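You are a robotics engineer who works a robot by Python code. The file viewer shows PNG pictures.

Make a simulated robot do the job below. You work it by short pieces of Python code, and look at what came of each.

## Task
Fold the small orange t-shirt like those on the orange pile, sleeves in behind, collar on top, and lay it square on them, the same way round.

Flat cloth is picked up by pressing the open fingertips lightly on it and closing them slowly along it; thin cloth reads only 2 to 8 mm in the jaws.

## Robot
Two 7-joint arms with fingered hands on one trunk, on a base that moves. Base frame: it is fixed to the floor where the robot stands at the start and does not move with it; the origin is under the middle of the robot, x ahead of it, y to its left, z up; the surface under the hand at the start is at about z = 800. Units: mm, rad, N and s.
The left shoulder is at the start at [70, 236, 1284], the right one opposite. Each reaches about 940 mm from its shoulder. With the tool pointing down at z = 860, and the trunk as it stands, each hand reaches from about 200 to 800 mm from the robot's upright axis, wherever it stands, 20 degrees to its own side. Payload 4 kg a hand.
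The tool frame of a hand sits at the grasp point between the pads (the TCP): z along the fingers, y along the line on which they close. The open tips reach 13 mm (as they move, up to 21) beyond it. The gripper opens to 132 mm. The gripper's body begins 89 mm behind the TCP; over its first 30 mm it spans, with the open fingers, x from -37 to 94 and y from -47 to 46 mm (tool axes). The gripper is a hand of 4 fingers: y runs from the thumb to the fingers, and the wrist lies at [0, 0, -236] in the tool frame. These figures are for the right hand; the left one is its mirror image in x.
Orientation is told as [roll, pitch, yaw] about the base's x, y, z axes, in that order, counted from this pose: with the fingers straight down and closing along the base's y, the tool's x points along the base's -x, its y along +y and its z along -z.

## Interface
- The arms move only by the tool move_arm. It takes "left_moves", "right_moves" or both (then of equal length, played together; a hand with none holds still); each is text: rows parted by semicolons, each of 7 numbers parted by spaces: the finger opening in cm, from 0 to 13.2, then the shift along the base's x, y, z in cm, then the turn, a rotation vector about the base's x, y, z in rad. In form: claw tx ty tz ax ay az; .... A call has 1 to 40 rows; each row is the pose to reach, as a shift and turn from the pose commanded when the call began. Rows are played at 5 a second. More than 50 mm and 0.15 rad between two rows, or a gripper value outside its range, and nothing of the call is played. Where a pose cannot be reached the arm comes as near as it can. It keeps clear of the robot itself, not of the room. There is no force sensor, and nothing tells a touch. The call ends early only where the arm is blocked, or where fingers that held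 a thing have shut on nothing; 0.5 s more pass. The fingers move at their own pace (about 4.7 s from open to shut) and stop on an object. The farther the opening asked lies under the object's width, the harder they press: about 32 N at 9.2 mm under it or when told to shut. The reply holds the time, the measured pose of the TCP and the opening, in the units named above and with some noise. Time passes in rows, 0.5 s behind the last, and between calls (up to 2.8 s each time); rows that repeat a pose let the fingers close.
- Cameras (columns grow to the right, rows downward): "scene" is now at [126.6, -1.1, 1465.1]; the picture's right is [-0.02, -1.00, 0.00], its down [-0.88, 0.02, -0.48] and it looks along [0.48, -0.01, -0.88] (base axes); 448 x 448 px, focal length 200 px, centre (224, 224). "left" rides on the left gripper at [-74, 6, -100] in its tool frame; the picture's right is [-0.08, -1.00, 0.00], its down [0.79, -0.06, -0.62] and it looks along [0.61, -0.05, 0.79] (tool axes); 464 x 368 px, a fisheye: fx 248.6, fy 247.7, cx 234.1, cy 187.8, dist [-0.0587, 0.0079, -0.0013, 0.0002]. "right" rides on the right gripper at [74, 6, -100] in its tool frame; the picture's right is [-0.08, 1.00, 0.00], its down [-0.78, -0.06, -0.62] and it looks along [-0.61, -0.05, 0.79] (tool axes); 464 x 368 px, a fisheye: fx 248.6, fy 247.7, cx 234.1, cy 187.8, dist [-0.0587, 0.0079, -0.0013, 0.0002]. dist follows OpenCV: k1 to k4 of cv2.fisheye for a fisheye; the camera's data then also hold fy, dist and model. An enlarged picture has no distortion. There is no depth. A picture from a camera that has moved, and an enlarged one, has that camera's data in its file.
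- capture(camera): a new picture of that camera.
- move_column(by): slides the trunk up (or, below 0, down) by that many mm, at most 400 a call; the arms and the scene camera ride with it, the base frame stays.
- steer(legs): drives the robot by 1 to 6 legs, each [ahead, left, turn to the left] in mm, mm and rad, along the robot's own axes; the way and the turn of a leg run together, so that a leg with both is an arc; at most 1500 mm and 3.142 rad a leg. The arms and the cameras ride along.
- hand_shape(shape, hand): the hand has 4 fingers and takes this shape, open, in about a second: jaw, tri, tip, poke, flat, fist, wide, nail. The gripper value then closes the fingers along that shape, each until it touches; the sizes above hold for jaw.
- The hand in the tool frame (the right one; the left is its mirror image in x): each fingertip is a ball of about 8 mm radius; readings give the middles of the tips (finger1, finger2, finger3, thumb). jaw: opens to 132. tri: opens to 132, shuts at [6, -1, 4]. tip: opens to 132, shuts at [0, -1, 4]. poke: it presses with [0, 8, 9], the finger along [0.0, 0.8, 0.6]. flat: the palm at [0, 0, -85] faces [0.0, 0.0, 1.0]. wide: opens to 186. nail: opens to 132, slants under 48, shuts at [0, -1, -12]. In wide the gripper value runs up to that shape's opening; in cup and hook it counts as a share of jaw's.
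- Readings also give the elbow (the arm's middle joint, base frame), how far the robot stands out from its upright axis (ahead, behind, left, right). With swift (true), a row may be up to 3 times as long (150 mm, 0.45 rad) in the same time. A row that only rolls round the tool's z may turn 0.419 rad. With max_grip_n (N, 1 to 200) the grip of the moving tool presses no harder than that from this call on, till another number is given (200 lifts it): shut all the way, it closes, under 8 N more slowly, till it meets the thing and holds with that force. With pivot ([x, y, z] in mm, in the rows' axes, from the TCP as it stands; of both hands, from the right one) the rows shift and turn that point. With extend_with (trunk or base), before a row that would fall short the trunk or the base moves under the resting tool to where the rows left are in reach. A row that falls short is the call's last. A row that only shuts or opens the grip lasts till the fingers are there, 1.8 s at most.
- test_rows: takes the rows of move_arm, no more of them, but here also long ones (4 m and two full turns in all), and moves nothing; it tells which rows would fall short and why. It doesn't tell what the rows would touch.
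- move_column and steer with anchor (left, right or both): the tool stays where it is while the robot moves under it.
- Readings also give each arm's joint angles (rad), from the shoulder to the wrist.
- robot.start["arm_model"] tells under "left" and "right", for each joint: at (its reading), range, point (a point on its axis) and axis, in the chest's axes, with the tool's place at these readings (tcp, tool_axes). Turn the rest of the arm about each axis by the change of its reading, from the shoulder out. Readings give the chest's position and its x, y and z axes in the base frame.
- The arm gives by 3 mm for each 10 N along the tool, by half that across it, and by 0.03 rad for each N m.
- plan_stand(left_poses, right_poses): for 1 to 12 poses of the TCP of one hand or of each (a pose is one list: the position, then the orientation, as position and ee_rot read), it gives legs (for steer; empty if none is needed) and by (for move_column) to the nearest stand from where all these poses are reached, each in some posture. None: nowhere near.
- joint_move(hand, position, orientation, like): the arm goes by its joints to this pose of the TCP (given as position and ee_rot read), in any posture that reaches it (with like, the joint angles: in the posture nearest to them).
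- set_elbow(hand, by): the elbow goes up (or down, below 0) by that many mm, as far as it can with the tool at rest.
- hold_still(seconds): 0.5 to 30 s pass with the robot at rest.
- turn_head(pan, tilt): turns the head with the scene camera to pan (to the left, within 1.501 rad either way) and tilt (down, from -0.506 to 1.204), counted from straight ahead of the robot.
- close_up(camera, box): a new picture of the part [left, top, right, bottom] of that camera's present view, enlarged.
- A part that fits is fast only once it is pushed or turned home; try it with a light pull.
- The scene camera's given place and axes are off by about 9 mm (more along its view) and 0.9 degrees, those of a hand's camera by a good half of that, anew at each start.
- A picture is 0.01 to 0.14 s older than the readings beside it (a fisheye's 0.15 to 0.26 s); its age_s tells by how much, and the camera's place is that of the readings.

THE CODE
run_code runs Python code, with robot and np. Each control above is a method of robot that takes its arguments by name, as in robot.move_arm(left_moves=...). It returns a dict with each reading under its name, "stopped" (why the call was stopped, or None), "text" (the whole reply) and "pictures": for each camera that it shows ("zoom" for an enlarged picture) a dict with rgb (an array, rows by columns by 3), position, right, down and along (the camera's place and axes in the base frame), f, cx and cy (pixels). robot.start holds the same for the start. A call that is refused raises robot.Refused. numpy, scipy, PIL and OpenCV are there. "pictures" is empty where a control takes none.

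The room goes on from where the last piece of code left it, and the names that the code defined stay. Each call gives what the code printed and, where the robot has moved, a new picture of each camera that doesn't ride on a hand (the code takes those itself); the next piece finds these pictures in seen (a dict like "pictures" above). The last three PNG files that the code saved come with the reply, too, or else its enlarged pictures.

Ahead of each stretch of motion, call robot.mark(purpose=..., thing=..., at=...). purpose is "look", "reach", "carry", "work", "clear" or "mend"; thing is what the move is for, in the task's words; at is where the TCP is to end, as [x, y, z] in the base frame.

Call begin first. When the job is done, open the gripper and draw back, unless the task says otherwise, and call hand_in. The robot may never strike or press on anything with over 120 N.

Request:
begin()

```text
The code runs in /workdir/runs/start0.
clock: 0.0
left_position: [431.0, 219.0, 1054.7]
left_ee_rot: [-0.004, 0.0, -0.002]
left_grip_width: 131.8
left_shape: jaw
left_fingertips: [[-23.4, 74.6, 3.9], [0.0, 73.3, 4.9], [22.3, 74.8, 4.9], [-0.5, -75.8, 4.5]]
left_joint angles: [2.269, 0.777, -2.145, 2.218, -1.234, 0.347, -1.784]
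left_elbow: [285.0, 460.2, 1441.3]
right_position: [477.2, -202.9, 1121.7]
right_ee_rot: [-0.002, -0.005, -0.007]
right_grip_width: 131.8
right_shape: jaw
right_fingertips: [[23.1, 74.8, 4.6], [-0.3, 73.4, 5.1], [-22.6, 73.4, 4.9], [0.3, -74.5, 4.0]]
right_joint angles: [2.409, 0.632, -2.192, 2.018, -1.222, 0.546, 1.281]
right_elbow: [280.9, -420.0, 1491.2]
trunk travel left (down, up): [-763.0, 177.0]
robot x, y, heading: [-1.7, 0.3, 0.004]
stands out: [530.0, 290.0, 540.0, 500.0]
chest position: [4.3, 0.4, 1283.2]
chest axes: [[1.0, 0.0, -0.0032], [0.0, 1.0, -0.0002], [0.0032, 0.0002, 1.0]]
head pan, tilt: [-0.019, 1.063]
at 0 s; pictures: scene
```

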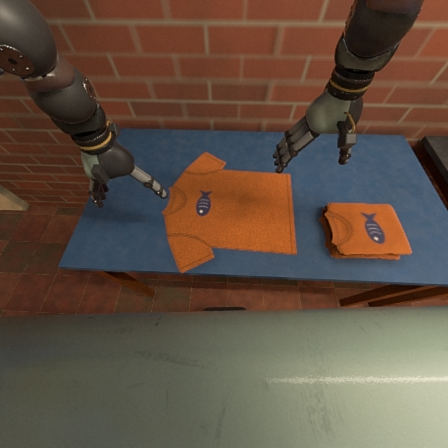

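```python
from PIL import Image
print(robot.start.keys())
p=robot.start['pictures']['scene']
print({k:v for k,v in p.items() if k!='rgb'})
def save(p,name,scale=1):
    im=Image.fromarray(p['rgb'])
    if scale!=1: im=im.resize((int(im.width*scale),int(im.height*scale)),Image.LANCZOS)
    im.save(name)
z1=robot.close_up(camera='scene',box=[150,130,310,290])['pictures']['zoom']
z2=robot.close_up(camera='scene',box=[310,175,420,285])['pictures']['zoom']
print({k:v for k,v in z1.items() if k!='rgb'},z1['rgb'].shape)
print({k:v for k,v in z2.items() if k!='rgb'},z2['rgb'].shape)
save(z1,'z1.png');save(z2,'z2.png')
print(robot.start['arm_model'])
```

```text
dict_keys(['stopped', 'text', 'clock', 'left_position', 'left_ee_rot', 'left_grip_width', 'left_shape', 'left_fingertips', 'left_joint angles', 'left_elbow', 'right_position', 'right_ee_rot', 'right_grip_width', 'right_shape', 'right_fingertips', 'right_joint angles', 'right_elbow', 'trunk travel left (down, up)', 'robot x, y, heading', 'stands out', 'chest position', 'chest axes', 'head pan, tilt', 'pictures', 'arm_model'])
{'position': array([ 1.2660e+02, -1.1000e+00,  1.4651e+03]), 'right': array([-1.860e-02, -9.998e-01,  2.000e-04]), 'down': array([-0.875 ,  0.0162, -0.4838]), 'along': array([ 0.4837, -0.0092, -0.8752]), 'f': 200.5, 'cx': 224.0, 'cy': 224.0, 'age_s': 0.041}
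{'position': array([ 1.2660e+02, -1.1000e+00,  1.4651e+03]), 'right': array([-1.860e-02, -9.998e-01,  2.000e-04]), 'down': array([-0.875 ,  0.0162, -0.4838]), 'along': array([ 0.4837, -0.0092, -0.8752]), 'f': 561.5, 'cx': 207.2, 'cy': 263.2, 'age_s': 0.041} (448, 448, 3)
{'position': array([ 1.2660e+02, -1.1000e+00,  1.4651e+03]), 'right': array([-1.860e-02, -9.998e-01,  2.000e-04]), 'down': array([-0.875 ,  0.0162, -0.4838]), 'along': array([ 0.4837, -0.0092, -0.8752]), 'f': 816.7, 'cx': -350.3, 'cy': 199.6, 'age_s': 0.041} (448, 448, 3)
{'left': {'at': [2.26823, 0.77737, -2.14431, 2.21744, -1.23482, 0.3468, -1.78425], 'range': [[-1.15192, 2.96706], [-0.40143, 2.56563], [-2.56563, 2.56563], [0.03491, 2.51327], [-1.46608, 1.46608], [-2.00713, 2.00713], [-3.00197, 3.00197]], 'point': [[65.9, 162.1, 0.5], [65.9, 235.3, 0.5], [122.6, 308.4, 48.4], [280.2, 460.1, 159.1], [396.0, 214.1, 84.5], [422.6, 219.5, 10.9], [423.0, 219.3, -44.1]], 'axis': [[0.0, -1.0, -0.0002], [-0.6447, -0.0001, 0.7644], [-0.5448, -0.7013, -0.4597], [0.2506, 0.3869, -0.8874], [-0.917, -0.199, -0.3457], [-0.2103, 0.9776, -0.0048], [-0.007, 0.0034, 1.0]], 'slides': [False, False, False, False, False, False, False], 'tcp': [424.2, 218.7, -225.5], 'tool_axes': [[-1.0, 0.0015, -0.007], [0.0015, 1.0, -0.0034], [0.007, -0.0034, -1.0]]}, 'right': {'at': [2.40908, 0.63233, -2.19283, 2.0176, -1.22243, 0.54629, 1.28072], 'range': [[-1.15192, 2.96706], [-0.40143, 2.56563], [-2.56563, 2.56563], [0.03491, 2.51327], [-1.46608, 1.46608], [-2.00713, 2.00713], [-3.00197, 3.00197]], 'point': [[65.9, -162.5, 0.5], [65.9, -235.7, 0.5], [121.9, -297.3, 63.1], [276.3, -420.5, 208.4], [427.3, -191.1, 144.6], [467.1, -203.1, 78.1], [467.7, -203.1, 23.1]], 'axis': [[0.0, -1.0, -0.0002], [0.7457, 0.0001, -0.6663], [0.5375, -0.5912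, 0.6014], [-0.3765, 0.4699, 0.7984], [0.8108, -0.2498, 0.5294], [0.2928, 0.9562, 0.0029], [0.0119, -0.0006, -0.9999]], 'slides': [False, False, False, False, False, False, False], 'tcp': [469.9, -203.3, -158.3], 'tool_axes': [[-0.9999, 0.0071, -0.0119], [0.0071, 1.0, -0.0006], [0.0119, -0.0006, -0.9999]]}}
at 0 s; pictures: z1.png, z2.png
```

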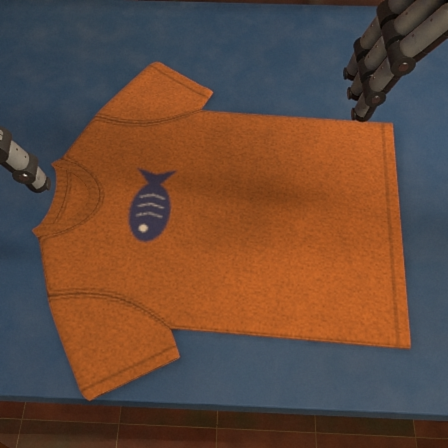

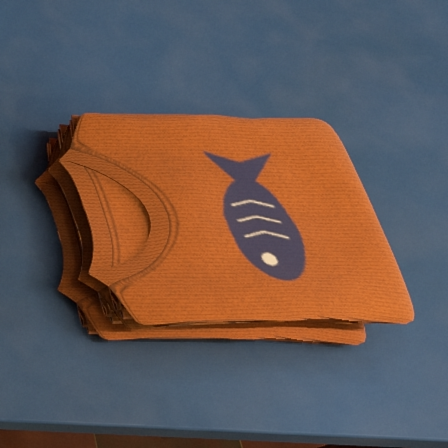

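```python
pl=robot.capture(camera='left')['pictures']['left']
pr=robot.capture(camera='right')['pictures']['right']
print({k:v for k,v in pl.items() if k!='rgb'})
print({k:v for k,v in pr.items() if k!='rgb'})
save(pl,'l.png',2);save(pr,'r.png',2)
ps=robot.capture(camera='scene')['pictures']['scene']
save(ps,'s.png',2)
```

```text
{'position': array([ 504.7,  224.7, 1154.7]), 'right': array([ 0.0773, -0.997 ,  0.0017]), 'down': array([-0.7851, -0.0598,  0.6165]), 'along': array([-0.6145, -0.0491, -0.7873]), 'f': 248.6, 'cx': 234.1, 'cy': 187.8, 'fy': 247.7, 'dist': array([-0.0587,  0.0079, -0.0013,  0.0002]), 'model': 'fisheye', 'age_s': 0.238}
{'position': array([ 402.6, -195.9, 1221.3]), 'right': array([0.0833, 0.9965, 0.0013]), 'down': array([ 0.7814, -0.0661,  0.6206]), 'along': array([ 0.6185, -0.0507, -0.7841]), 'f': 248.6, 'cx': 234.1, 'cy': 187.8, 'fy': 247.7, 'dist': array([-0.0587,  0.0079, -0.0013,  0.0002]), 'model': 'fisheye', 'age_s': 0.197}
at 0 s; pictures: l.png, r.png, s.png
```

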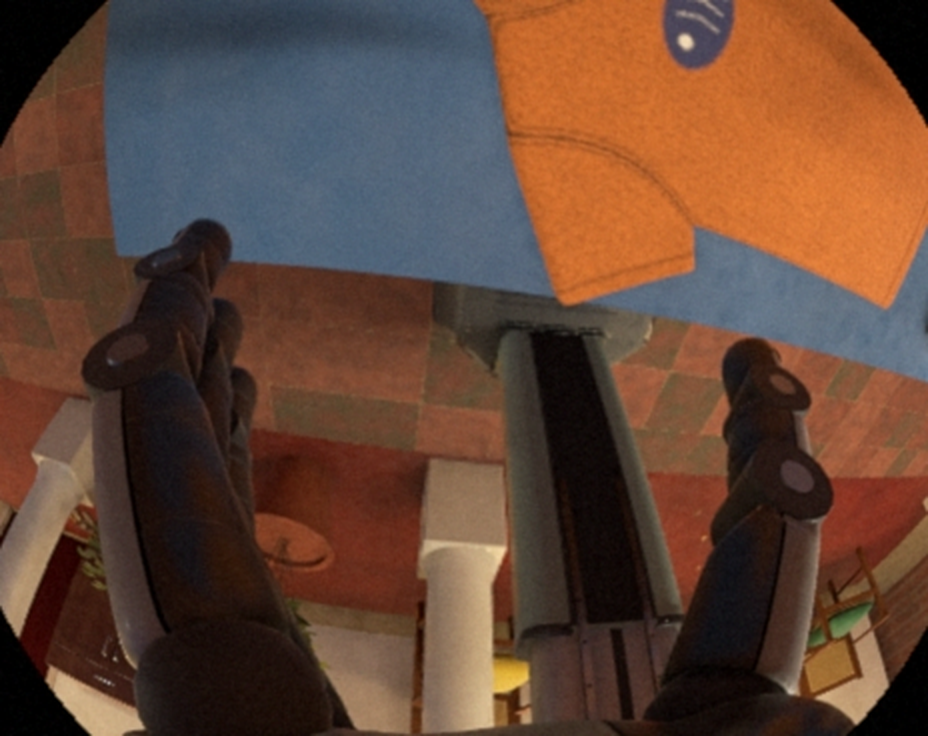

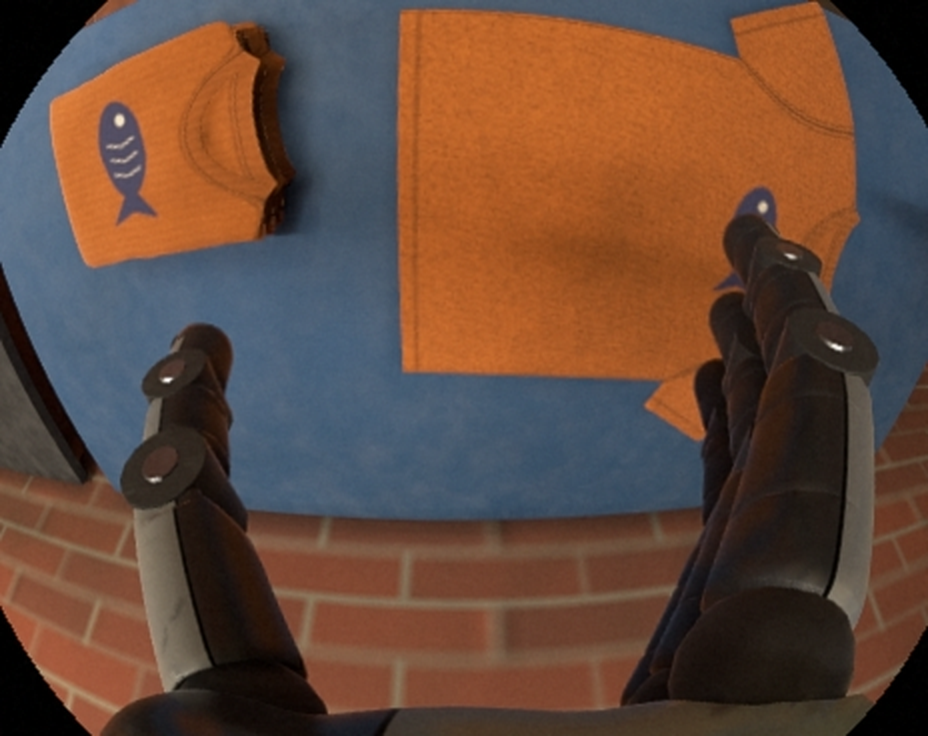

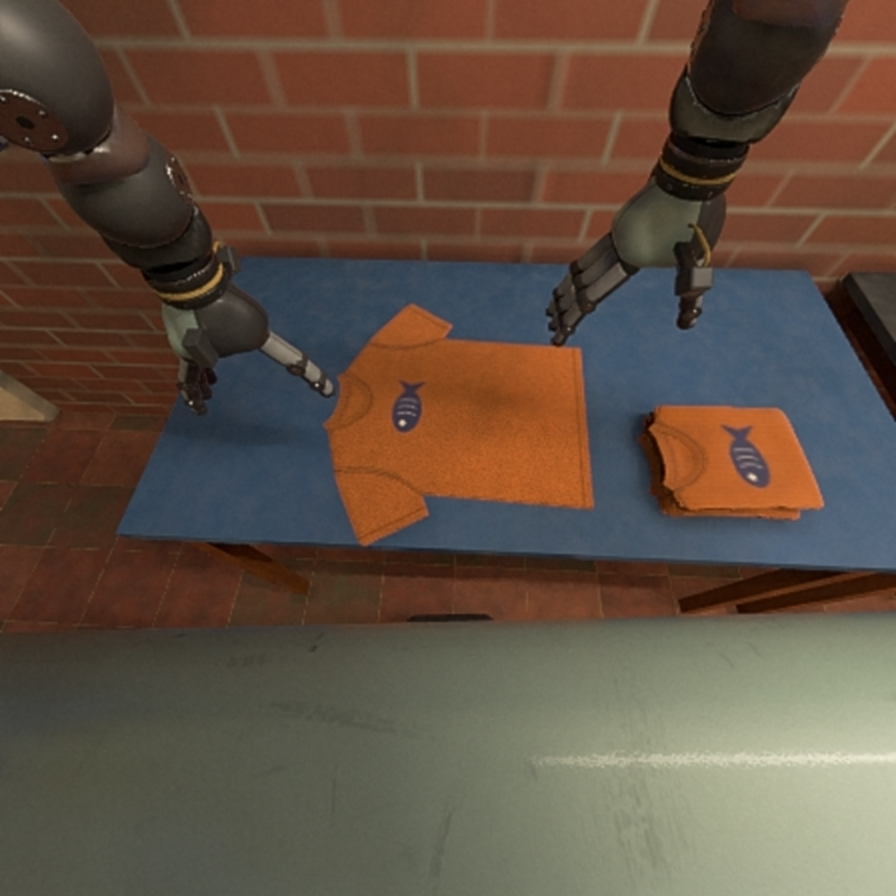

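```python
import cv2
def ray(p,u,v):
    x=(u-p['cx'])/p['f']; y=(v-p['cy'])/p.get('fy',p['f'])
    if p.get('model')=='fisheye':
        td=np.hypot(x,y); k=p['dist']; t=td
        for _ in range(20):
            t=td/(1+k[0]*t**2+k[1]*t**4+k[2]*t**6+k[3]*t**8)
        s=np.sin(t)/max(td,1e-9); d=x*s*p['right']+y*s*p['down']+np.cos(t)*p['along']
    else: d=x*p['right']+y*p['down']+p['along']
    return d/np.linalg.norm(d)
def onz(p,u,v,z):
    d=ray(p,u,v); return p['position']+d*(z-p['position'][2])/d[2]
def proj(p,P):
    P=np.asarray(P,float)-p['position']
    X=P@p['right'];Y=P@p['down'];Z=P@p['along']
    if p.get('model')=='fisheye':
        r=np.hypot(X,Y); t=np.arctan2(r,Z);k=p['dist']
        td=t*(1+k[0]*t**2+k[1]*t**4+k[2]*t**6+k[3]*t**8)
        return p['cx']+p['f']*td*X/np.maximum(r,1e-9), p['cy']+p['fy']*td*Y/np.maximum(r,1e-9)
    return p['cx']+p['f']*X/Z, p['cy']+p['f']*Y/Z
def tri(obs):
    A=np.zeros((3,3));b=np.zeros(3)
    for p,u,v in obs:
        d=ray(p,u,v);M=np.eye(3)-np.outer(d,d);A+=M;b+=M@p['position']
    X=np.linalg.solve(A,b)
    return X,[round(float(np.linalg.norm(np.cross(X-p['position'],ray(p,u,v)))),1) for p,u,v in obs]
def top(p,z,xr=(250,850),yr=(-700,450),s=1.0,grid=True,name=None):
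    xs=np.arange(xr[1],xr[0],-1/s); ys=np.arange(yr[1],yr[0],-1/s)
    Y,X=np.meshgrid(ys,xs); P=np.stack([X,Y,np.full_like(X,z)],-1)
    u,v=proj(p,P)
    im=cv2.remap(p['rgb'],(u-0.5).astype(np.float32),(v-0.5).astype(np.float32),cv2.INTER_CUBIC)
    im=im.copy()
    if grid:
        ov=im.copy()
        for x in range(int(np.ceil(xr[0]/50))*50,xr[1]+1,50):
            r=int((xr[1]-x)*s); cv2.line(ov,(0,r),(im.shape[1],r),(255,255,255),1)
        for y in range(int(np.ceil(yr[0]/50))*50,yr[1]+1,50):
            c=int((yr[1]-y)*s); cv2.line(ov,(c,0),(c,im.shape[0]),(255,255,255),1)
        im=cv2.addWeighted(im,0.75,ov,0.25,0)
        for x in range(int(np.ceil(xr[0]/50))*50,xr[1]+1,50):
            cv2.putText(im,str(x),(2,int((xr[1]-x)*s)-2),0,0.4,(255,255,0),1)
        for y in range(int(np.ceil(yr[0]/50))*50,yr[1]+1,50):
            cv2.putText(im,str(y),(int((yr[1]-y)*s)+2,12),0,0.4,(255,255,0),1)
    if name: Image.fromarray(im).save(name)
    return im
np.set_printoptions(precision=1,suppress=True)
for n,o in dict(
 hemnear=[(z1,411,348),(pr,401/2,10/2),(pl,890/2,308/2)],
 hemfar=[(z1,393,123),(pr,403/2,372/2)],
 eye=[(z1,143,228),(pr,763/2,207/2),(pl,686/2,42/2)],
 sleeve=[(z1,179,357),(pr,731/2,20/2),(pl,694/2,270/2)],
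 pit=[(z1,173,329),(pr,740/2,58/2),(pl,695/2,226/2)],
 peye=[(z2,270,259),(pr,119/2,121/2)],
 ptail1=[(z2,204,152),(pr,157/2,216/2)],
 ptail2=[(z2,271,153),(pr,117/2,225/2)],
).items(): print(n,tri(o))
top(z1,800,(280,830),(-250,300),1.6,name='t1.png');
top(pr,800,(280,830),(-650,300),1.2,name='t2.png');
top(z2,830,(300,600),(-600,-250),2.4,name='t3.png');
```

```text
hemnear (array([ 363.3, -249. ,  816.9]), [4.8, 7.1, 6.2])
hemfar (array([ 680.9, -277.8,  860.6]), [3.0, 3.0])
eye (array([541. ,  78.3, 817.6]), [0.4, 3.0, 3.1])
sleeve (array([358.7,  29.5, 815.2]), [2.1, 3.5, 4.3])
pit (array([395.7,  38.4, 813.6]), [2.6, 4.5, 4.8])
peye (array([ 385.4, -484.9,  880.9]), [6.7, 6.7])
ptail1 (array([ 477.9, -459.6,  892.4]), [5.6, 5.6])
ptail2 (array([ 475.9, -514. ,  889.4]), [7.9, 7.9])
at 0 s; pictures: t1.png, t2.png, t3.png
```

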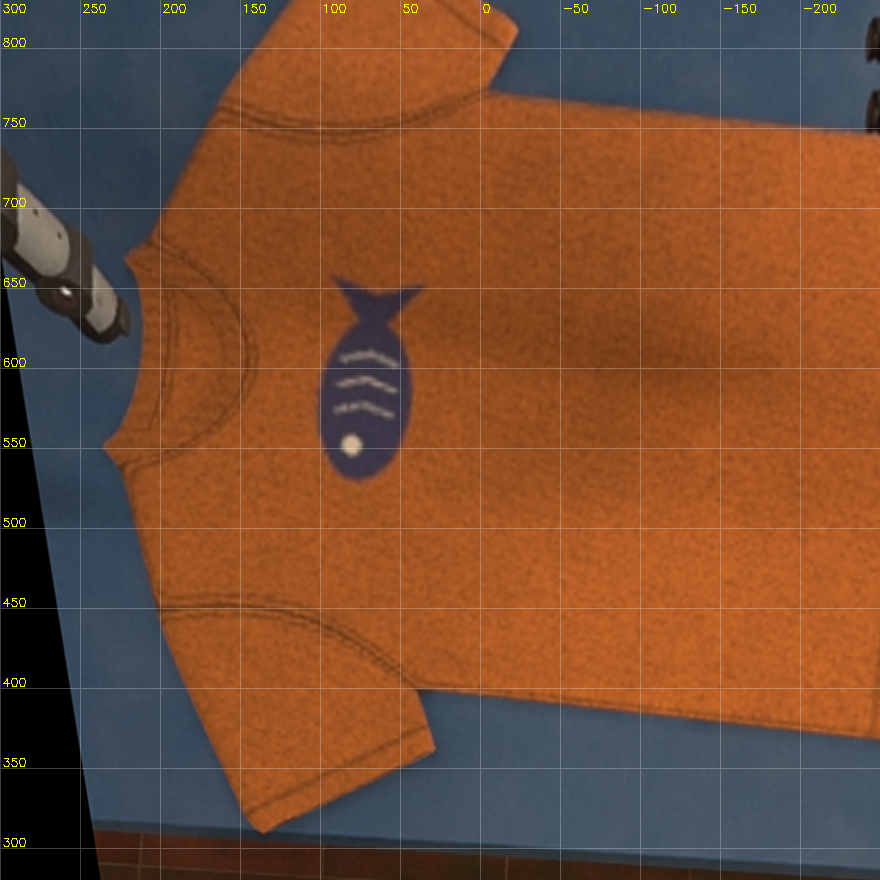

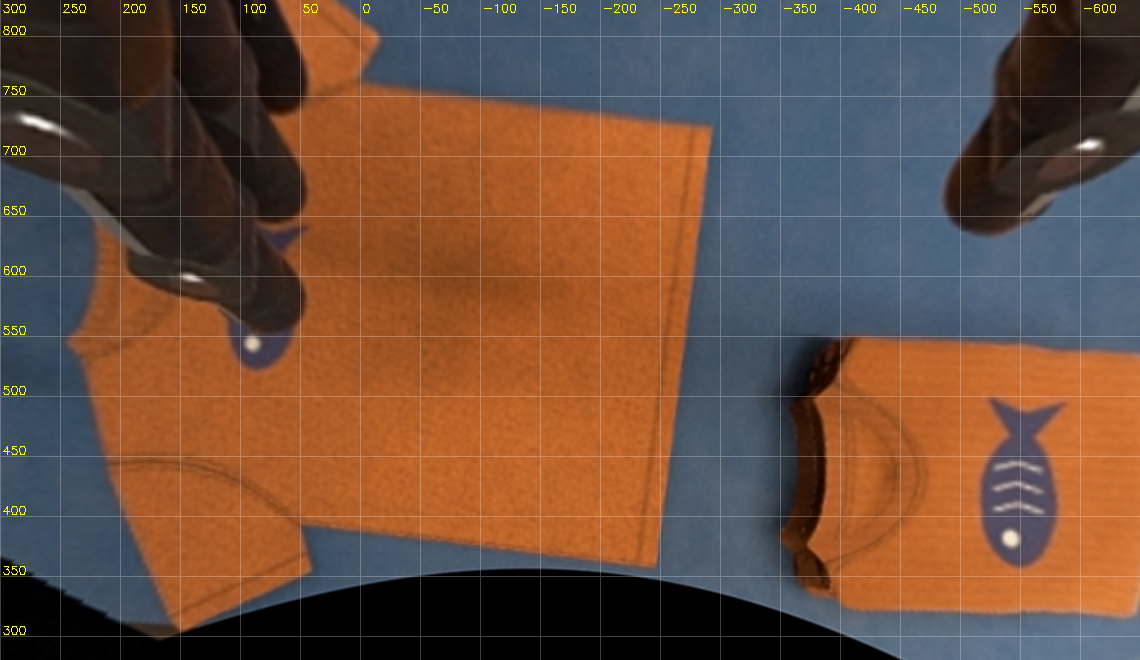

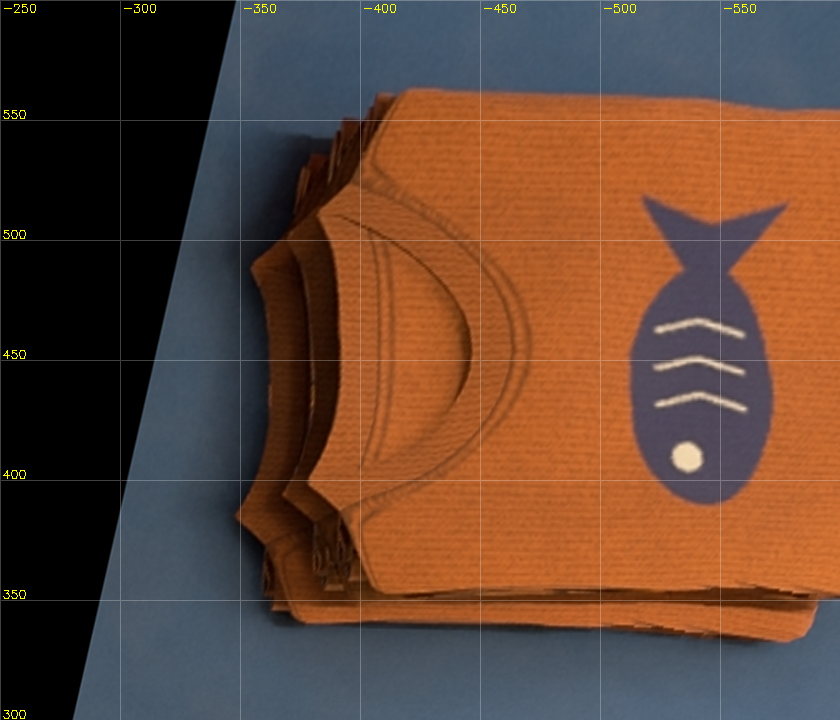

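```python
a=robot.close_up(camera='right',box=[15,0,160,145])['pictures']['zoom']
b=robot.close_up(camera='scene',box=[312,195,380,263])['pictures']['zoom']
c=robot.close_up(camera='scene',box=[355,195,423,263])['pictures']['zoom']
save(a,'a.png',2);save(b,'b.png',2);save(c,'c.png',2)
print({k:v for k,v in a.items() if k!='rgb'})
```

```text
{'position': array([ 402.6, -195.9, 1221.3]), 'right': array([0.1, 1. , 0. ]), 'down': array([ 0.8, -0.1,  0.6]), 'along': array([ 0.6, -0.1, -0.8]), 'f': 236.4, 'cx': 506.7, 'cy': 506.7, 'age_s': 0.197}
at 0 s; pictures: a.png, b.png, c.png
```

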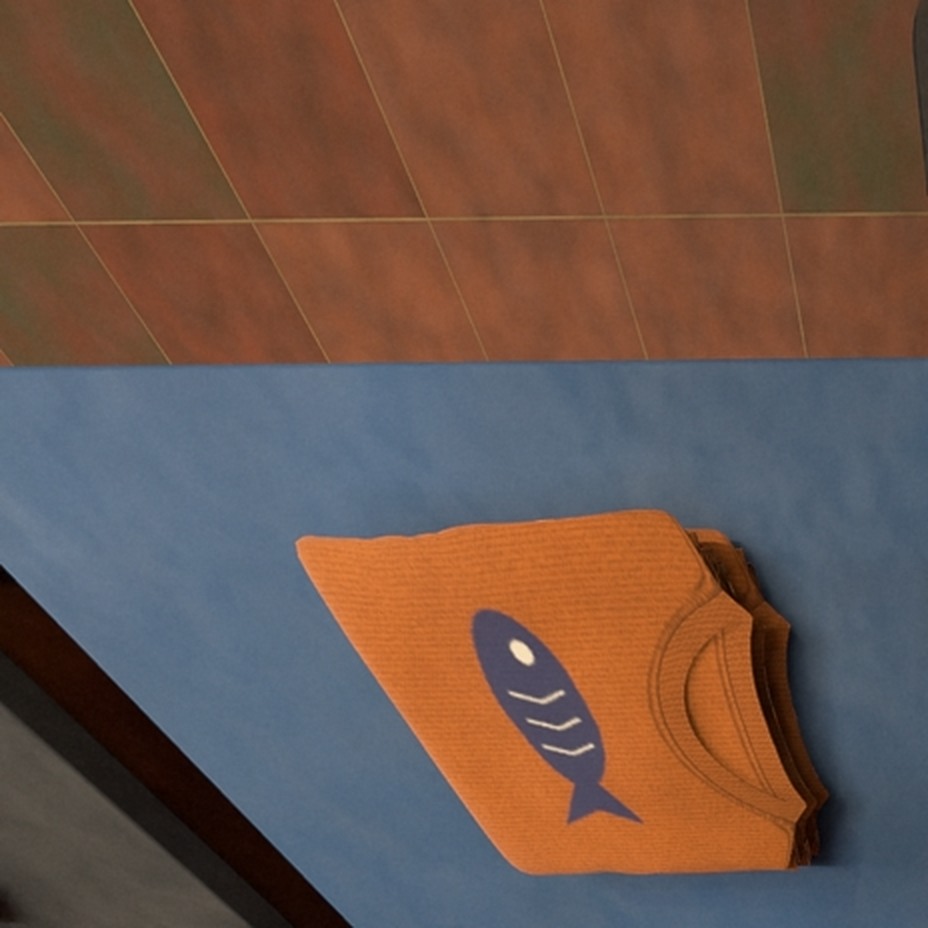

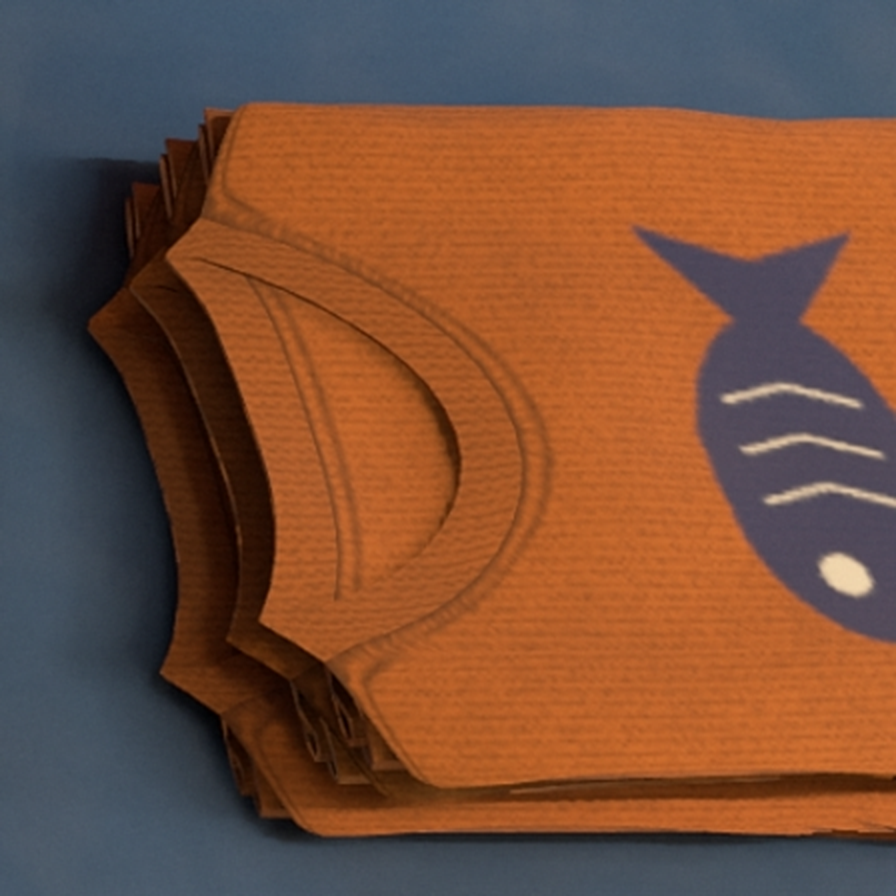

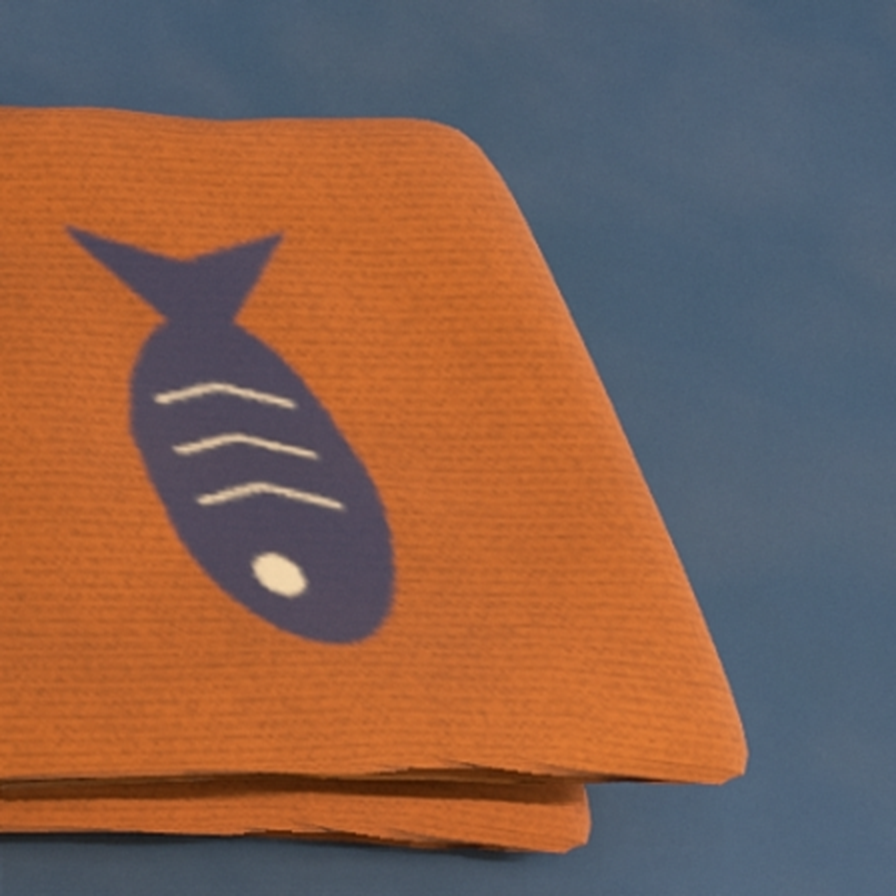

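```python
def zoom(cam,box): return robot.close_up(camera=cam,box=box)['pictures']['zoom']
Z={}
Z['s1']=zoom('scene',[155,145,235,225]); Z['s2']=zoom('scene',[155,200,235,280]); Z['s3']=zoom('scene',[260,120,360,220]); Z['s4']=zoom('scene',[80,150,170,240])
def mosaic(ps,name,cols=2,scale=1):
    ims=[np.array(Image.fromarray(p['rgb']).resize((448*scale,448*scale),Image.LANCZOS)) if p['rgb'].shape[:2]!=(448*scale,448*scale) else p['rgb'] for p in ps]
    while len(ims)%cols: ims.append(np.zeros_like(ims[0]))
    Image.fromarray(np.vstack([np.hstack(ims[i:i+cols]) for i in range(0,len(ims),cols)])).save(name)
mosaic([Z[k] for k in ['s1','s2','s3','s4']],'m.png')
Z['r1']=zoom('right',[180,10,440,220]); Z['l1']=zoom('left',[220,0,450,170])
print(Z['r1']['rgb'].shape,Z['l1']['rgb'].shape)
save(Z['r1'],'a.png',2);save(Z['l1'],'b.png',2)
```

```text
(464, 464, 3) (464, 464, 3)
at 0 s; pictures: m.png, a.png, b.png
```

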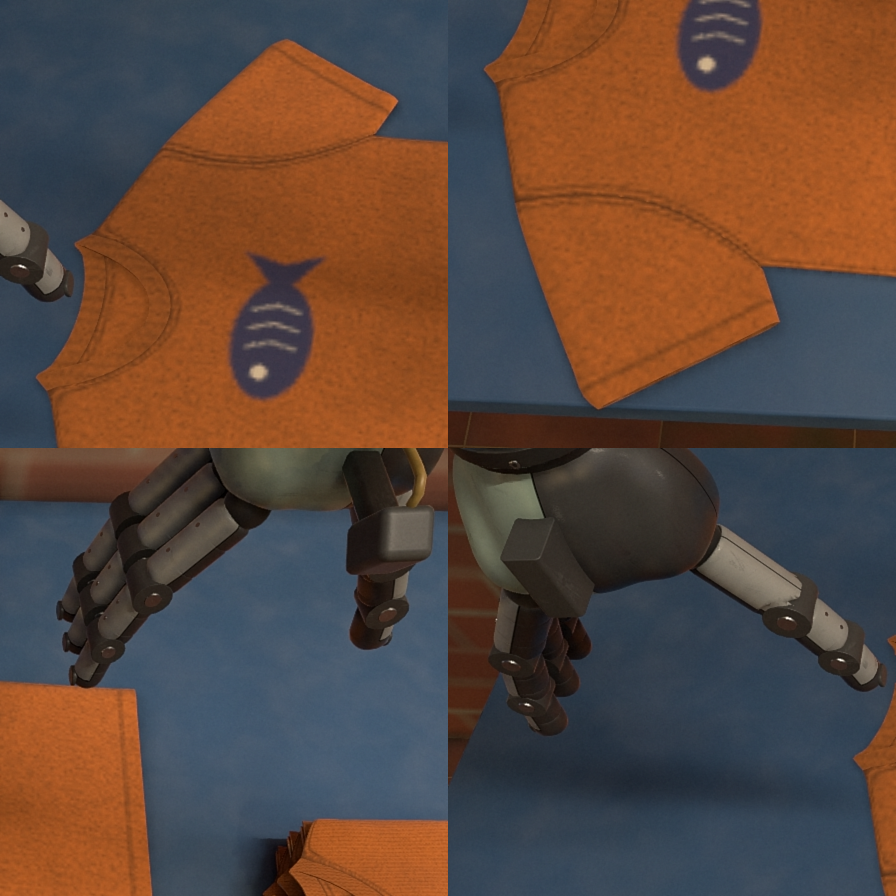

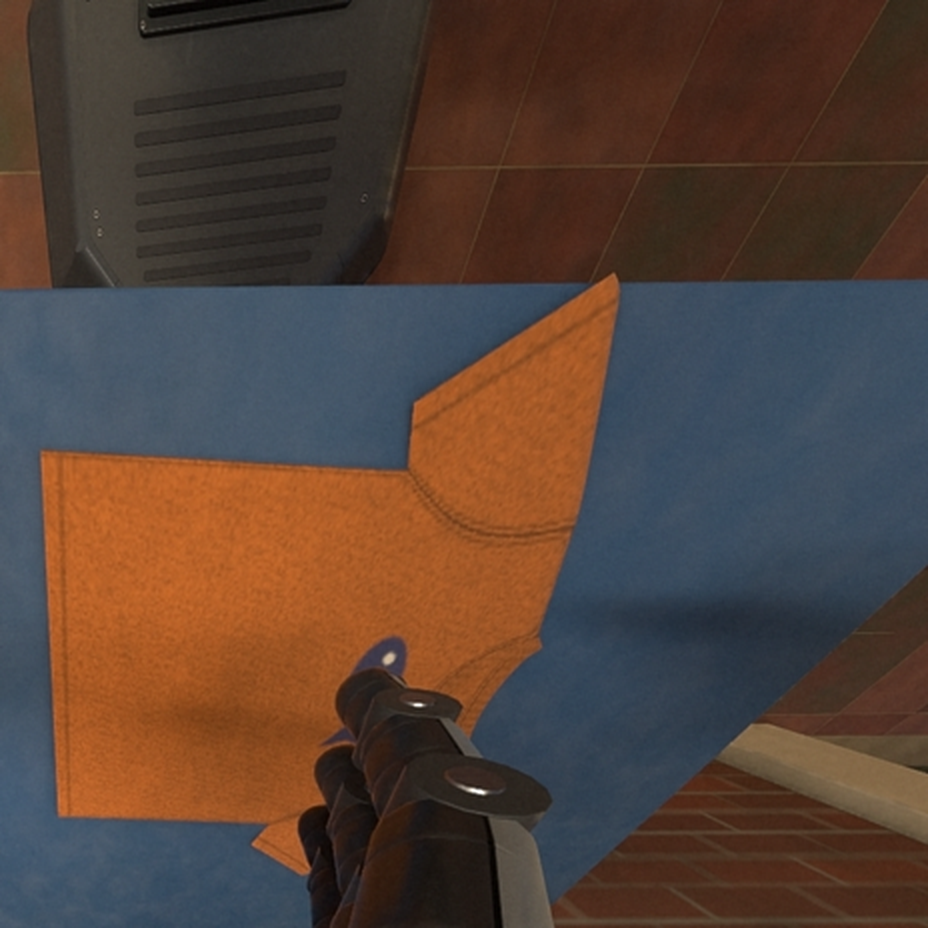

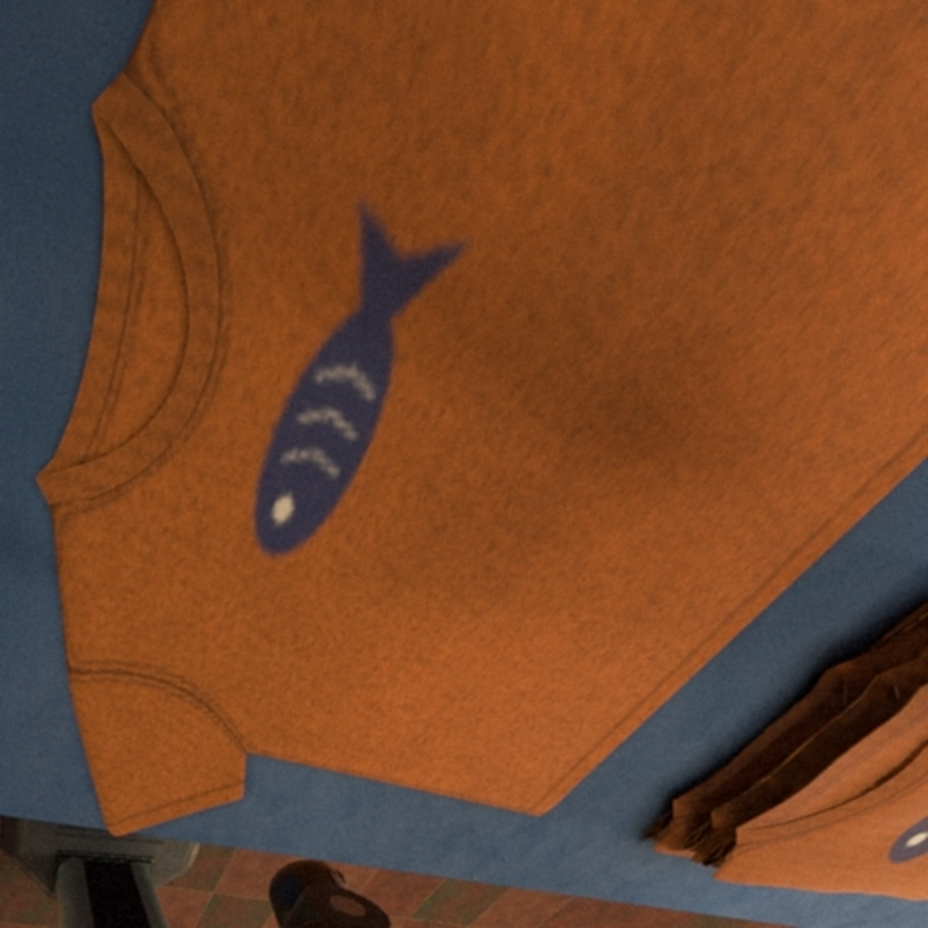

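```python
from scipy.optimize import least_squares
from scipy.spatial.transform import Rotation as Rot
r1,l1=Z['r1'],Z['l1']; s1,s2,s3,s4=[Z[k] for k in ['s1','s2','s3','s4']]
obs={
'hemN':[('s',z1,411,348),('r',r1,41/2,451/2),('l',l1,541/2,816/2)],
'hemF':[('s',s3,136,690-448),('r',r1,58/2,816/2)],
'pitN':[('s',s2,763-448,266),('r',r1,409/2,471/2),('l',l1,247/2,753/2)],
'undN':[('s',s2,780-448,321),('r',r1,415/2,402/2),('l',l1,243/2,798/2)],
'outN':[('s',s2,598-448,409),('r',r1,614/2,273/2),('l',l1,114/2,837/2)],
'seamN':[('s',s2,516-448,205),('r',r1,575/2,527/2),('l',l1,69/2,671/2)],
'colN':[('s',s1,36,377),('r',r1,542/2,648/2),('l',l1,36/2,479/2)],
'colF':[('s',s1,74,245),('l',l1,92/2,106/2)],
'eye':[('s',s1,258,373),('r',r1,389/2,659/2),('l',l1,283/2,510/2)],
'tail1':[('s',s1,248,253),('l',l1,361/2,200/2)],
'tail2':[('s',s1,327,257),('l',l1,468/2,241/2),('r',r1,319/2,744/2)],
'undF':[('s',s1,398,101),('r',r1,251/2,843/2)],
'outF':[('s',s1,286,39)],'pitF':[('s',s1,375,136)],'seamF':[('s',s1,163,150)],
}
pobs={
'peye':[('s',z2,270,259),('r',a,521/2,652/2),('l',l1,918/2,839/2)],
'ptail1':[('s',b,633/2,226/2),('r',a,643/2,823/2)],
'ptail2':[('s',b,851/2,233/2),('r',a,567/2,824/2)],
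'pcolN':[('s',b,260/2,624/2),('r',a,752/2,614/2),('l',l1,736/2,828/2)],
'pcolF':[('s',b,166/2,257/2),('r',a,806/2,808/2)],
'pshN':[('s',b,432/2,786/2),('r',a,664/2,511/2)],
'pshF':[('s',b,243/2,103/2),('r',a,787/2,869/2)],
'pfoldN':[('s',c,745/2,778/2),('r',a,297/2,540/2)],
'pfoldF':[('s',c,458/2,124/2),('r',a,520/2,871/2)],
}
def adj(p,d):
    R=Rot.from_rotvec(d[3:]).as_matrix(); q=dict(p)
    q['position']=p['position']+d[:3]
    for k in ['right','down','along']: q[k]=R@p[k]
    return q
st=robot.start
def Rtool(rot): return Rot.from_euler('xyz',rot).as_matrix()@np.diag([-1,1,-1.])
def tips(st,h): return np.array(st[h+'_position'])+np.array(st[h+'_fingertips'])@Rtool(st[h+'_ee_rot']).T
tl,tr=tips(st,'left'),tips(st,'right')
print(tl,tr)
for P,pp in [(tl[3],s4),(tl[0],s4),(tl[2],s4),(tr[0],s3),(tr[3],s3)]: print(proj(pp,P))
names=list(obs);pn=list(pobs)
x0=np.concatenate([np.zeros(18),[802,850]]+[onz(*obs[n][0][1:],802)[:2] for n in names]+[onz(*pobs[n][0][1:],850)[:2] for n in pn])
def res(x):
    D={'s':x[0:6],'r':x[6:12],'l':x[12:18]};r=[]
    for k,s in [('s',1),('r',.65),('l',.65)]:
        r+=list(D[k][:3]/(6*s))+list(D[k][3:]/(0.010*s))
    r.append((x[18]-802)/10)
    for i,n in enumerate(names+pn):
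        P=np.r_[x[20+2*i:22+2*i],x[18] if n in obs else x[19]]
        for k,p,u,v in (obs.get(n) or pobs[n]):
            q=adj(p,D[k]); d=ray(q,u,v); r+=list(np.cross(P-q['position'],d)/(1.0 if n in obs else 2.0))
    return np.array(r)
sol=least_squares(res,x0);x=sol.x
cov=np.linalg.inv(sol.jac.T@sol.jac)
print('cost',sol.cost,'z',x[18:20],np.sqrt(np.diag(cov))[18:20])
for i in range(3): print(x[6*i:6*i+3],np.degrees(x[6*i+3:6*i+6]))
F={n:x[20+2*i:22+2*i] for i,n in enumerate(names+pn)}
for n in F: print(n,F[n])
DS,DR,DL=x[0:6],x[6:12],x[12:18]
for P,pp in [(tl[3],s4),(tl[0],s4),(tl[2],s4),(tr[0],s3),(tr[3],s3)]: print(proj(adj(pp,DS),P))
```

```text
[[ 454.5  293.5 1050.5]
 [ 431.1  292.3 1049.5]
 [ 408.8  293.8 1049.5]
 [ 431.3  143.2 1050.5]] [[ 454.6 -127.9 1116.8]
 [ 478.  -129.5 1116.5]
 [ 500.3 -129.7 1116.8]
 [ 476.4 -277.4 1117.8]]
(np.float64(422.5889786780767), np.float64(243.39212966913803))
(np.float64(138.09163196547615), np.float64(211.39007926403534))
(np.float64(114.52493383139279), np.float64(285.8951379505153))
(np.float64(71.98452807660652), np.float64(232.70533251762848))
(np.float64(348.0493871225858), np.float64(196.65944941008814))
cost 17.940936288517047 z [810.6 859.5] [4.6 4.8]
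[ 4.9  0.6 -8.1] [ 0.5  0.3 -0.7]
[ 0.9 -4.6  0.1] [-0.  -0.1  0.1]
[-3.   4.4  2. ] [ 0.2  0.1 -0. ]
hemN [ 359.9 -249. ]
hemF [ 717.3 -294.7]
pitN [394.8  41. ]
undN [357.  30.]
outN [308.1 135.4]
seamN [442.9 197.2]
colN [543.6 229.8]
colF [656.8 215.6]
eye [541.8  78.8]
tail1 [644.7  89.2]
tail2 [637.7  32.6]
undF [790.2 -24.6]
outF [863.4  64.2]
pitF [754.5  -5.8]
seamF [746.3 157. ]
peye [ 386.  -498.9]
ptail1 [ 488.5 -481.8]
ptail2 [ 484.5 -538.3]
pcolN [ 380.1 -350.6]
pcolF [ 486.  -357.4]
pshN [ 336.2 -379.8]
pshF [ 531.1 -389.6]
pfoldN [ 330.7 -585.8]
pfoldF [ 516.2 -598.6]
(np.float64(417.5889593851464), np.float64(241.50655479340836))
(np.float64(127.51550806872683), np.float64(213.0370726643899))
(np.float64(104.37834412608504), np.float64(289.26039748395))
(np.float64(76.0732003360969), np.float64(220.90616507080202))
(np.float64(357.7459013572305), np.float64(180.05588382470307))
at 0 s; pictures: none, as the robot has not moved
```

```python
from scipy.spatial.transform import Slerp
from scipy.interpolate import PchipInterpolator, CubicSpline
D0=np.diag([-1,1,-1.])
def Ror(yaw,tilt=(0,0,0)): return Rot.from_rotvec(tilt)*Rot.from_euler('z',yaw)
cmd={h:dict(p=np.array(st[h+'_position'],float),R=Rot.from_euler('xyz',st[h+'_ee_rot']),g=132.) for h in ['left','right']}
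last=st
def rows(h,path):
    c=cmd[h];out=[]
    for p,R,g in path:
        d=(np.array(p)-c['p'])/10; rv=(R*c['R'].inv()).as_rotvec()
        out.append('%.2f %.3f %.3f %.3f %.4f %.4f %.4f'%(g/10,*d,*rv))
    return '; '.join(out)
def ease(n):
    t=np.arange(1,n+1)/n; return 0.5*(t+ (1-np.cos(np.pi*t))/2) if False else (1-np.cos(np.pi*t))/2*0.7+0.3*t
def spline(h,keys,n,ts=None,start=None,gs=None):
    c=start or cmd[h]
    K=[(c['p'],c['R'],c['g'])]+list(keys)
    P=np.array([k[0] for k in K],float)
    if ts is None:
        d=np.r_[0,np.cumsum(np.linalg.norm(np.diff(P,axis=0),axis=1)+1e-3)]; ts=d/d[-1]
    t=np.clip(ease(n),0,1)
    pp=PchipInterpolator(ts,P)(t); RR=Slerp(ts,Rot.concatenate([k[1] for k in K]))(t); g=np.interp(t,ts,[k[2] for k in K])
    if gs is not None: g=np.full(n,gs)
    return [(pp[i],RR[i],g[i]) for i in range(n)]
def steps(h,path,start=None):
    c=start or cmd[h];P=np.array([c['p']]+[q[0] for q in path]);R=Rot.concatenate([c['R']]+[q[1] for q in path])
    return round(np.linalg.norm(np.diff(P,axis=0),axis=1).max(),1), round((R[1:]*R[:-1].inv()).magnitude().max(),3)
def report(r):
    print('t',r['clock'],'stopped',r['stopped'])
    for h in ['left','right']:
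        p=np.array(r[h+'_position']);e=(Rot.from_euler('xyz',r[h+'_ee_rot'])*cmd[h]['R'].inv()).as_rotvec()
        print(h,p,'err',p-cmd[h]['p'],'rot mrad',e*1000,'g',r[h+'_grip_width'],'tips',r[h+'_fingertips'],'q',r[h+'_joint angles'])
def go(L=None,R=None,**kw):
    global last
    a={}
    if L: a['left_moves']=rows('left',L)
    if R: a['right_moves']=rows('right',R)
    r=robot.move_arm(**a,**kw)
    for h,pa in [('left',L),('right',R)]:
        if pa: cmd[h]=dict(p=np.array(pa[-1][0],float),R=pa[-1][1],g=pa[-1][2])
    last=r;report(r)
    if r['stopped'] or 'short' in r['text']: print(r['text'])
    return r
def test(L=None,R=None):
    a={}
    if L: a['left_moves']=rows('left',L)
    if R: a['right_moves']=rows('right',R)
    r=robot.test_rows(**a);print(r['text'])
H=(F['hemN']+F['hemF'])/2; C=(F['colN']+F['colF'])/2
u=(C-H)/np.linalg.norm(C-H); v=np.array([u[1],-u[0]])
for n in names: print(n,round((F[n]-H)@v),round((F[n]-H)@u))
gL=H+440*u+98*v; gR=H+26*u+98*v; yaw=np.arctan2(u[1],u[0]); print(gL,gR,yaw)
print('table far edge',onz(adj(ps,DS),224,130,808),'left',onz(adj(ps,DS),59,266,808),onz(adj(ps,DS),120,129,808))
R0=Ror(yaw);R1=Ror(np.pi/2,(0,-0.5,0));R2=Ror(np.pi/2,(0,-0.7,0))
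Lp=[(np.r_[gL,870],R0,60),(np.r_[gL,822],R0,60),(np.r_[gL[0]-30,190,1000],R0,0),([790,240,1230],R1,0),([590,240,1010],R2,0),([380,240,835],R2,0)]
Rp=[(np.r_[gR,870],R0,60),(np.r_[gR,822],R0,60),(np.r_[gR[0]-30,-220,1000],R0,0),([790,-174,1230],R1,0),([590,-174,1010],R2,0),([380,-174,835],R2,0)]
test(Lp,Rp)
```

```text
hemN -180 1
hemF 180 -1
pitN -181 293
undN -218 277
outN -279 376
seamN -153 454
colN -57 498
colF 57 498
eye -40 348
tail1 61 371
tail2 61 314
undF 219 276
outF 281 374
pitF 181 291
seamF 153 451
[690.2 152.7] [ 639.  -258.2] 1.4468268375439206
table far edge [1017.7  -22.6  808. ] left [346.  547.8 808. ] [1046.6  497.8  808. ]
right hand would fall short: row 6 (row 6: joint 3, 5 at its end (1 is at the shoulder); short by 22.0 mm and 0.0 rad; another posture of the arm reaches the last pose; with extend_with the robot looks for a place from which the rows are in reach)
left fingertips at the last pose, as now bent (base frame): [[325.0, 263.0, 784.0], [325.0, 240.0, 784.0], [326.0, 217.0, 784.0], [440.0, 240.0, 882.0]]
right fingertips at the last pose, as now bent (base frame): [[325.0, -197.0, 784.0], [325.0, -174.0, 784.0], [325.0, -151.0, 784.0], [439.0, -174.0, 881.0]]
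at 0 s; pictures: scene
```

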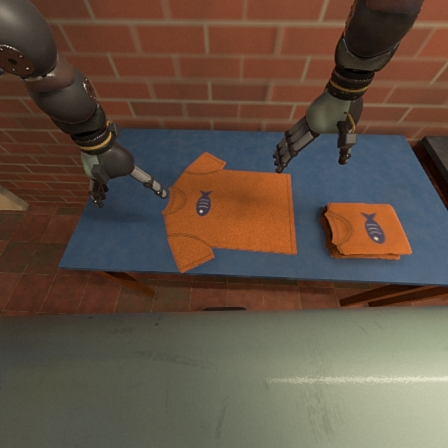

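```python
for xe,tl_ in [(400,0.5),(410,0.6),(420,0.7),(390,0.4)]:
    R2=Ror(np.pi/2,(0,-tl_,0))
    Lp=[(np.r_[gL,870],R0,60),(np.r_[gL,822],R0,60),(np.r_[gL[0]-30,190,1000],R0,0),([810,240,1230],R1,0),([610,240,1010],R2,0),([xe,240,835],R2,0),([xe,240,900],R2,0),([xe+355,190,900],Ror(np.pi/2),0),([xe+355,190,820],Ror(np.pi/2),0)]
    Rp=[(np.r_[gR,870],R0,60),(np.r_[gR,822],R0,60),(np.r_[gR[0]-30,-220,1000],R0,0),([810,-174,1230],R1,0),([610,-174,1010],R2,0),([xe,-174,835],R2,0),([xe,-174,900],R2,0),([xe+250,-174,900],Ror(np.pi/2),0),([xe+250,-174,820],Ror(np.pi/2),0)]
    print(xe,tl_);test(Lp,Rp)
```

```text
400 0.5
left hand would fall short: row 8, 9 (row 8: joint 3 at its end (1 is at the shoulder); short by 22.0 mm and 0.035 rad; the last pose is in reach with the trunk moved by -50.0 mm; with extend_with the robot looks for a place from which the rows are in reach)
left fingertips at the last pose, as now bent (base frame): [[680.0, 213.0, 816.0], [680.0, 190.0, 816.0], [680.0, 167.0, 816.0], [830.0, 190.0, 817.0]]
right fingertips at the last pose, as now bent (base frame): [[575.0, -197.0, 816.0], [575.0, -174.0, 816.0], [575.0, -151.0, 816.0], [724.0, -174.0, 817.0]]
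410 0.6
left hand would fall short: row 8, 9 (row 8: joint 3 at its end (1 is at the shoulder); short by 27.0 mm and 0.052 rad; the last pose is in reach with the trunk moved by -100.0 mm; with extend_with the robot looks for a place from which the rows are in reach)
left fingertips at the last pose, as now bent (base frame): [[690.0, 213.0, 816.0], [690.0, 190.0, 816.0], [690.0, 167.0, 816.0], [840.0, 190.0, 817.0]]
right fingertips at the last pose, as now bent (base frame): [[585.0, -197.0, 816.0], [585.0, -174.0, 816.0], [585.0, -151.0, 816.0], [734.0, -174.0, 817.0]]
420 0.7
left hand would fall short: row 8, 9 (row 8: joint 3 at its end (1 is at the shoulder); short by 32.0 mm and 0.07 rad; the last pose is in reach with the trunk moved by -150.0 mm; with extend_with the robot looks for a place from which the rows are in reach)
left fingertips at the last pose, as now bent (base frame): [[700.0, 213.0, 816.0], [700.0, 190.0, 816.0], [700.0, 167.0, 816.0], [850.0, 190.0, 817.0]]
right fingertips at the last pose, as now bent (base frame): [[595.0, -197.0, 816.0], [595.0, -174.0, 816.0], [595.0, -151.0, 816.0], [744.0, -174.0, 817.0]]
390 0.4
left hand would fall short: row 8, 9 (row 8: joint 3 at its end (1 is at the shoulder); short by 16.0 mm and 0.017 rad; the last pose is in reach with the trunk moved by -50.0 mm; with extend_with the robot looks for a place from which the rows are in reach)
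left fingertips at the last pose, as now bent (base frame): [[670.0, 213.0, 816.0], [670.0, 190.0, 816.0], [670.0, 167.0, 816.0], [820.0, 190.0, 817.0]]
right fingertips at the last pose, as now bent (base frame): [[565.0, -197.0, 816.0], [565.0, -174.0, 816.0], [565.0, -151.0, 816.0], [714.0, -174.0, 817.0]]
at 0 s; pictures: scene
```

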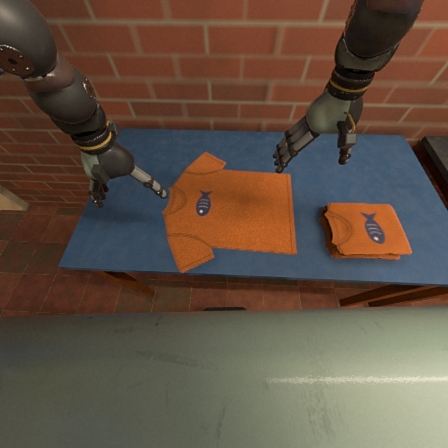

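```python
robot.mark(purpose='reach',thing='small orange t-shirt, far fold line at shoulder and hem',at=[float(gL[0]),float(gL[1]),826.])
Lp=spline('left',[(np.r_[gL+[-40,10],930],Ror(yaw*0.9),62),(np.r_[gL,862],R0,60)],16,gs=60)
Rp=spline('right',[(np.r_[gR+[-25,8],940],Ror(yaw*0.9),62),(np.r_[gR,862],R0,60)],16,gs=60)
print(steps('left',Lp),steps('right',Rp))
r=go(Lp,Rp)
print(r['chest position'],r['robot x, y, heading'])
pl2=robot.capture(camera='left')['pictures']['left'];pr2=robot.capture(camera='right')['pictures']['right']
save(pl2,'l.png',2);save(pr2,'r.png',2)
```

```text
(np.float64(29.1), np.float64(0.148)) (np.float64(27.2), np.float64(0.154))
Traceback (most recent call last):
  File "code9", line 6, in <module>
    r=go(Lp,Rp)
  File "code7", line 39, in go
    r=robot.move_arm(**a,**kw)
Refused: row 8 steps farther than a row can; nothing moved
at 0 s; pictures: scene
```

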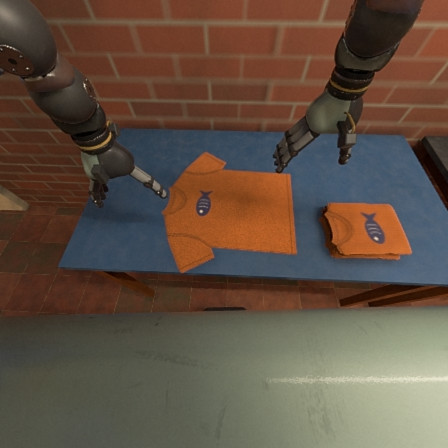

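```python
Lp=spline('left',[(np.r_[gL+[-40,10],930],Ror(yaw*0.9),62),(np.r_[gL,862],R0,60)],18,gs=60)
Rp=spline('right',[(np.r_[gR+[-25,8],940],Ror(yaw*0.9),62),(np.r_[gR,862],R0,60)],18,gs=60)
print(steps('left',Lp),steps('right',Rp))
r=go(Lp,Rp)
print(r['chest position'],r['robot x, y, heading'])
pl2=robot.capture(camera='left')['pictures']['left'];pr2=robot.capture(camera='right')['pictures']['right']
save(pl2,'l.png',2);save(pr2,'r.png',2)
```

```text
(np.float64(25.8), np.float64(0.132)) (np.float64(24.2), np.float64(0.137))
t 4.8 stopped None
left [689.  152.6 863.3] err [-1.2 -0.1  1.3] rot mrad [ 2.2  1.7 -1.8] g 59.3 tips [[-22.7, 38.7, 4.2], [-0.7, 38.3, 5.0], [23.3, 38.0, 4.8], [0.4, -39.0, 2.9]] q [1.578, 0.077, -2.21, 0.717, -1.121, 0.468, -0.949]
right [ 638.1 -257.9  862.9] err [-0.9  0.3  0.9] rot mrad [4.6 4.5 0.2] g 59.8 tips [[22.9, 38.1, 4.7], [-0.2, 37.5, 4.9], [-23.6, 37.8, 4.4], [-0.1, -38.9, 3.9]] q [1.677, 0.447, -2.201, 1.18, -1.052, 0.304, -0.663]
[6.1, -0.3, 1283.5] [-1.7, 0.3, 0.004]
at 5 s; pictures: scene, l.png, r.png
```

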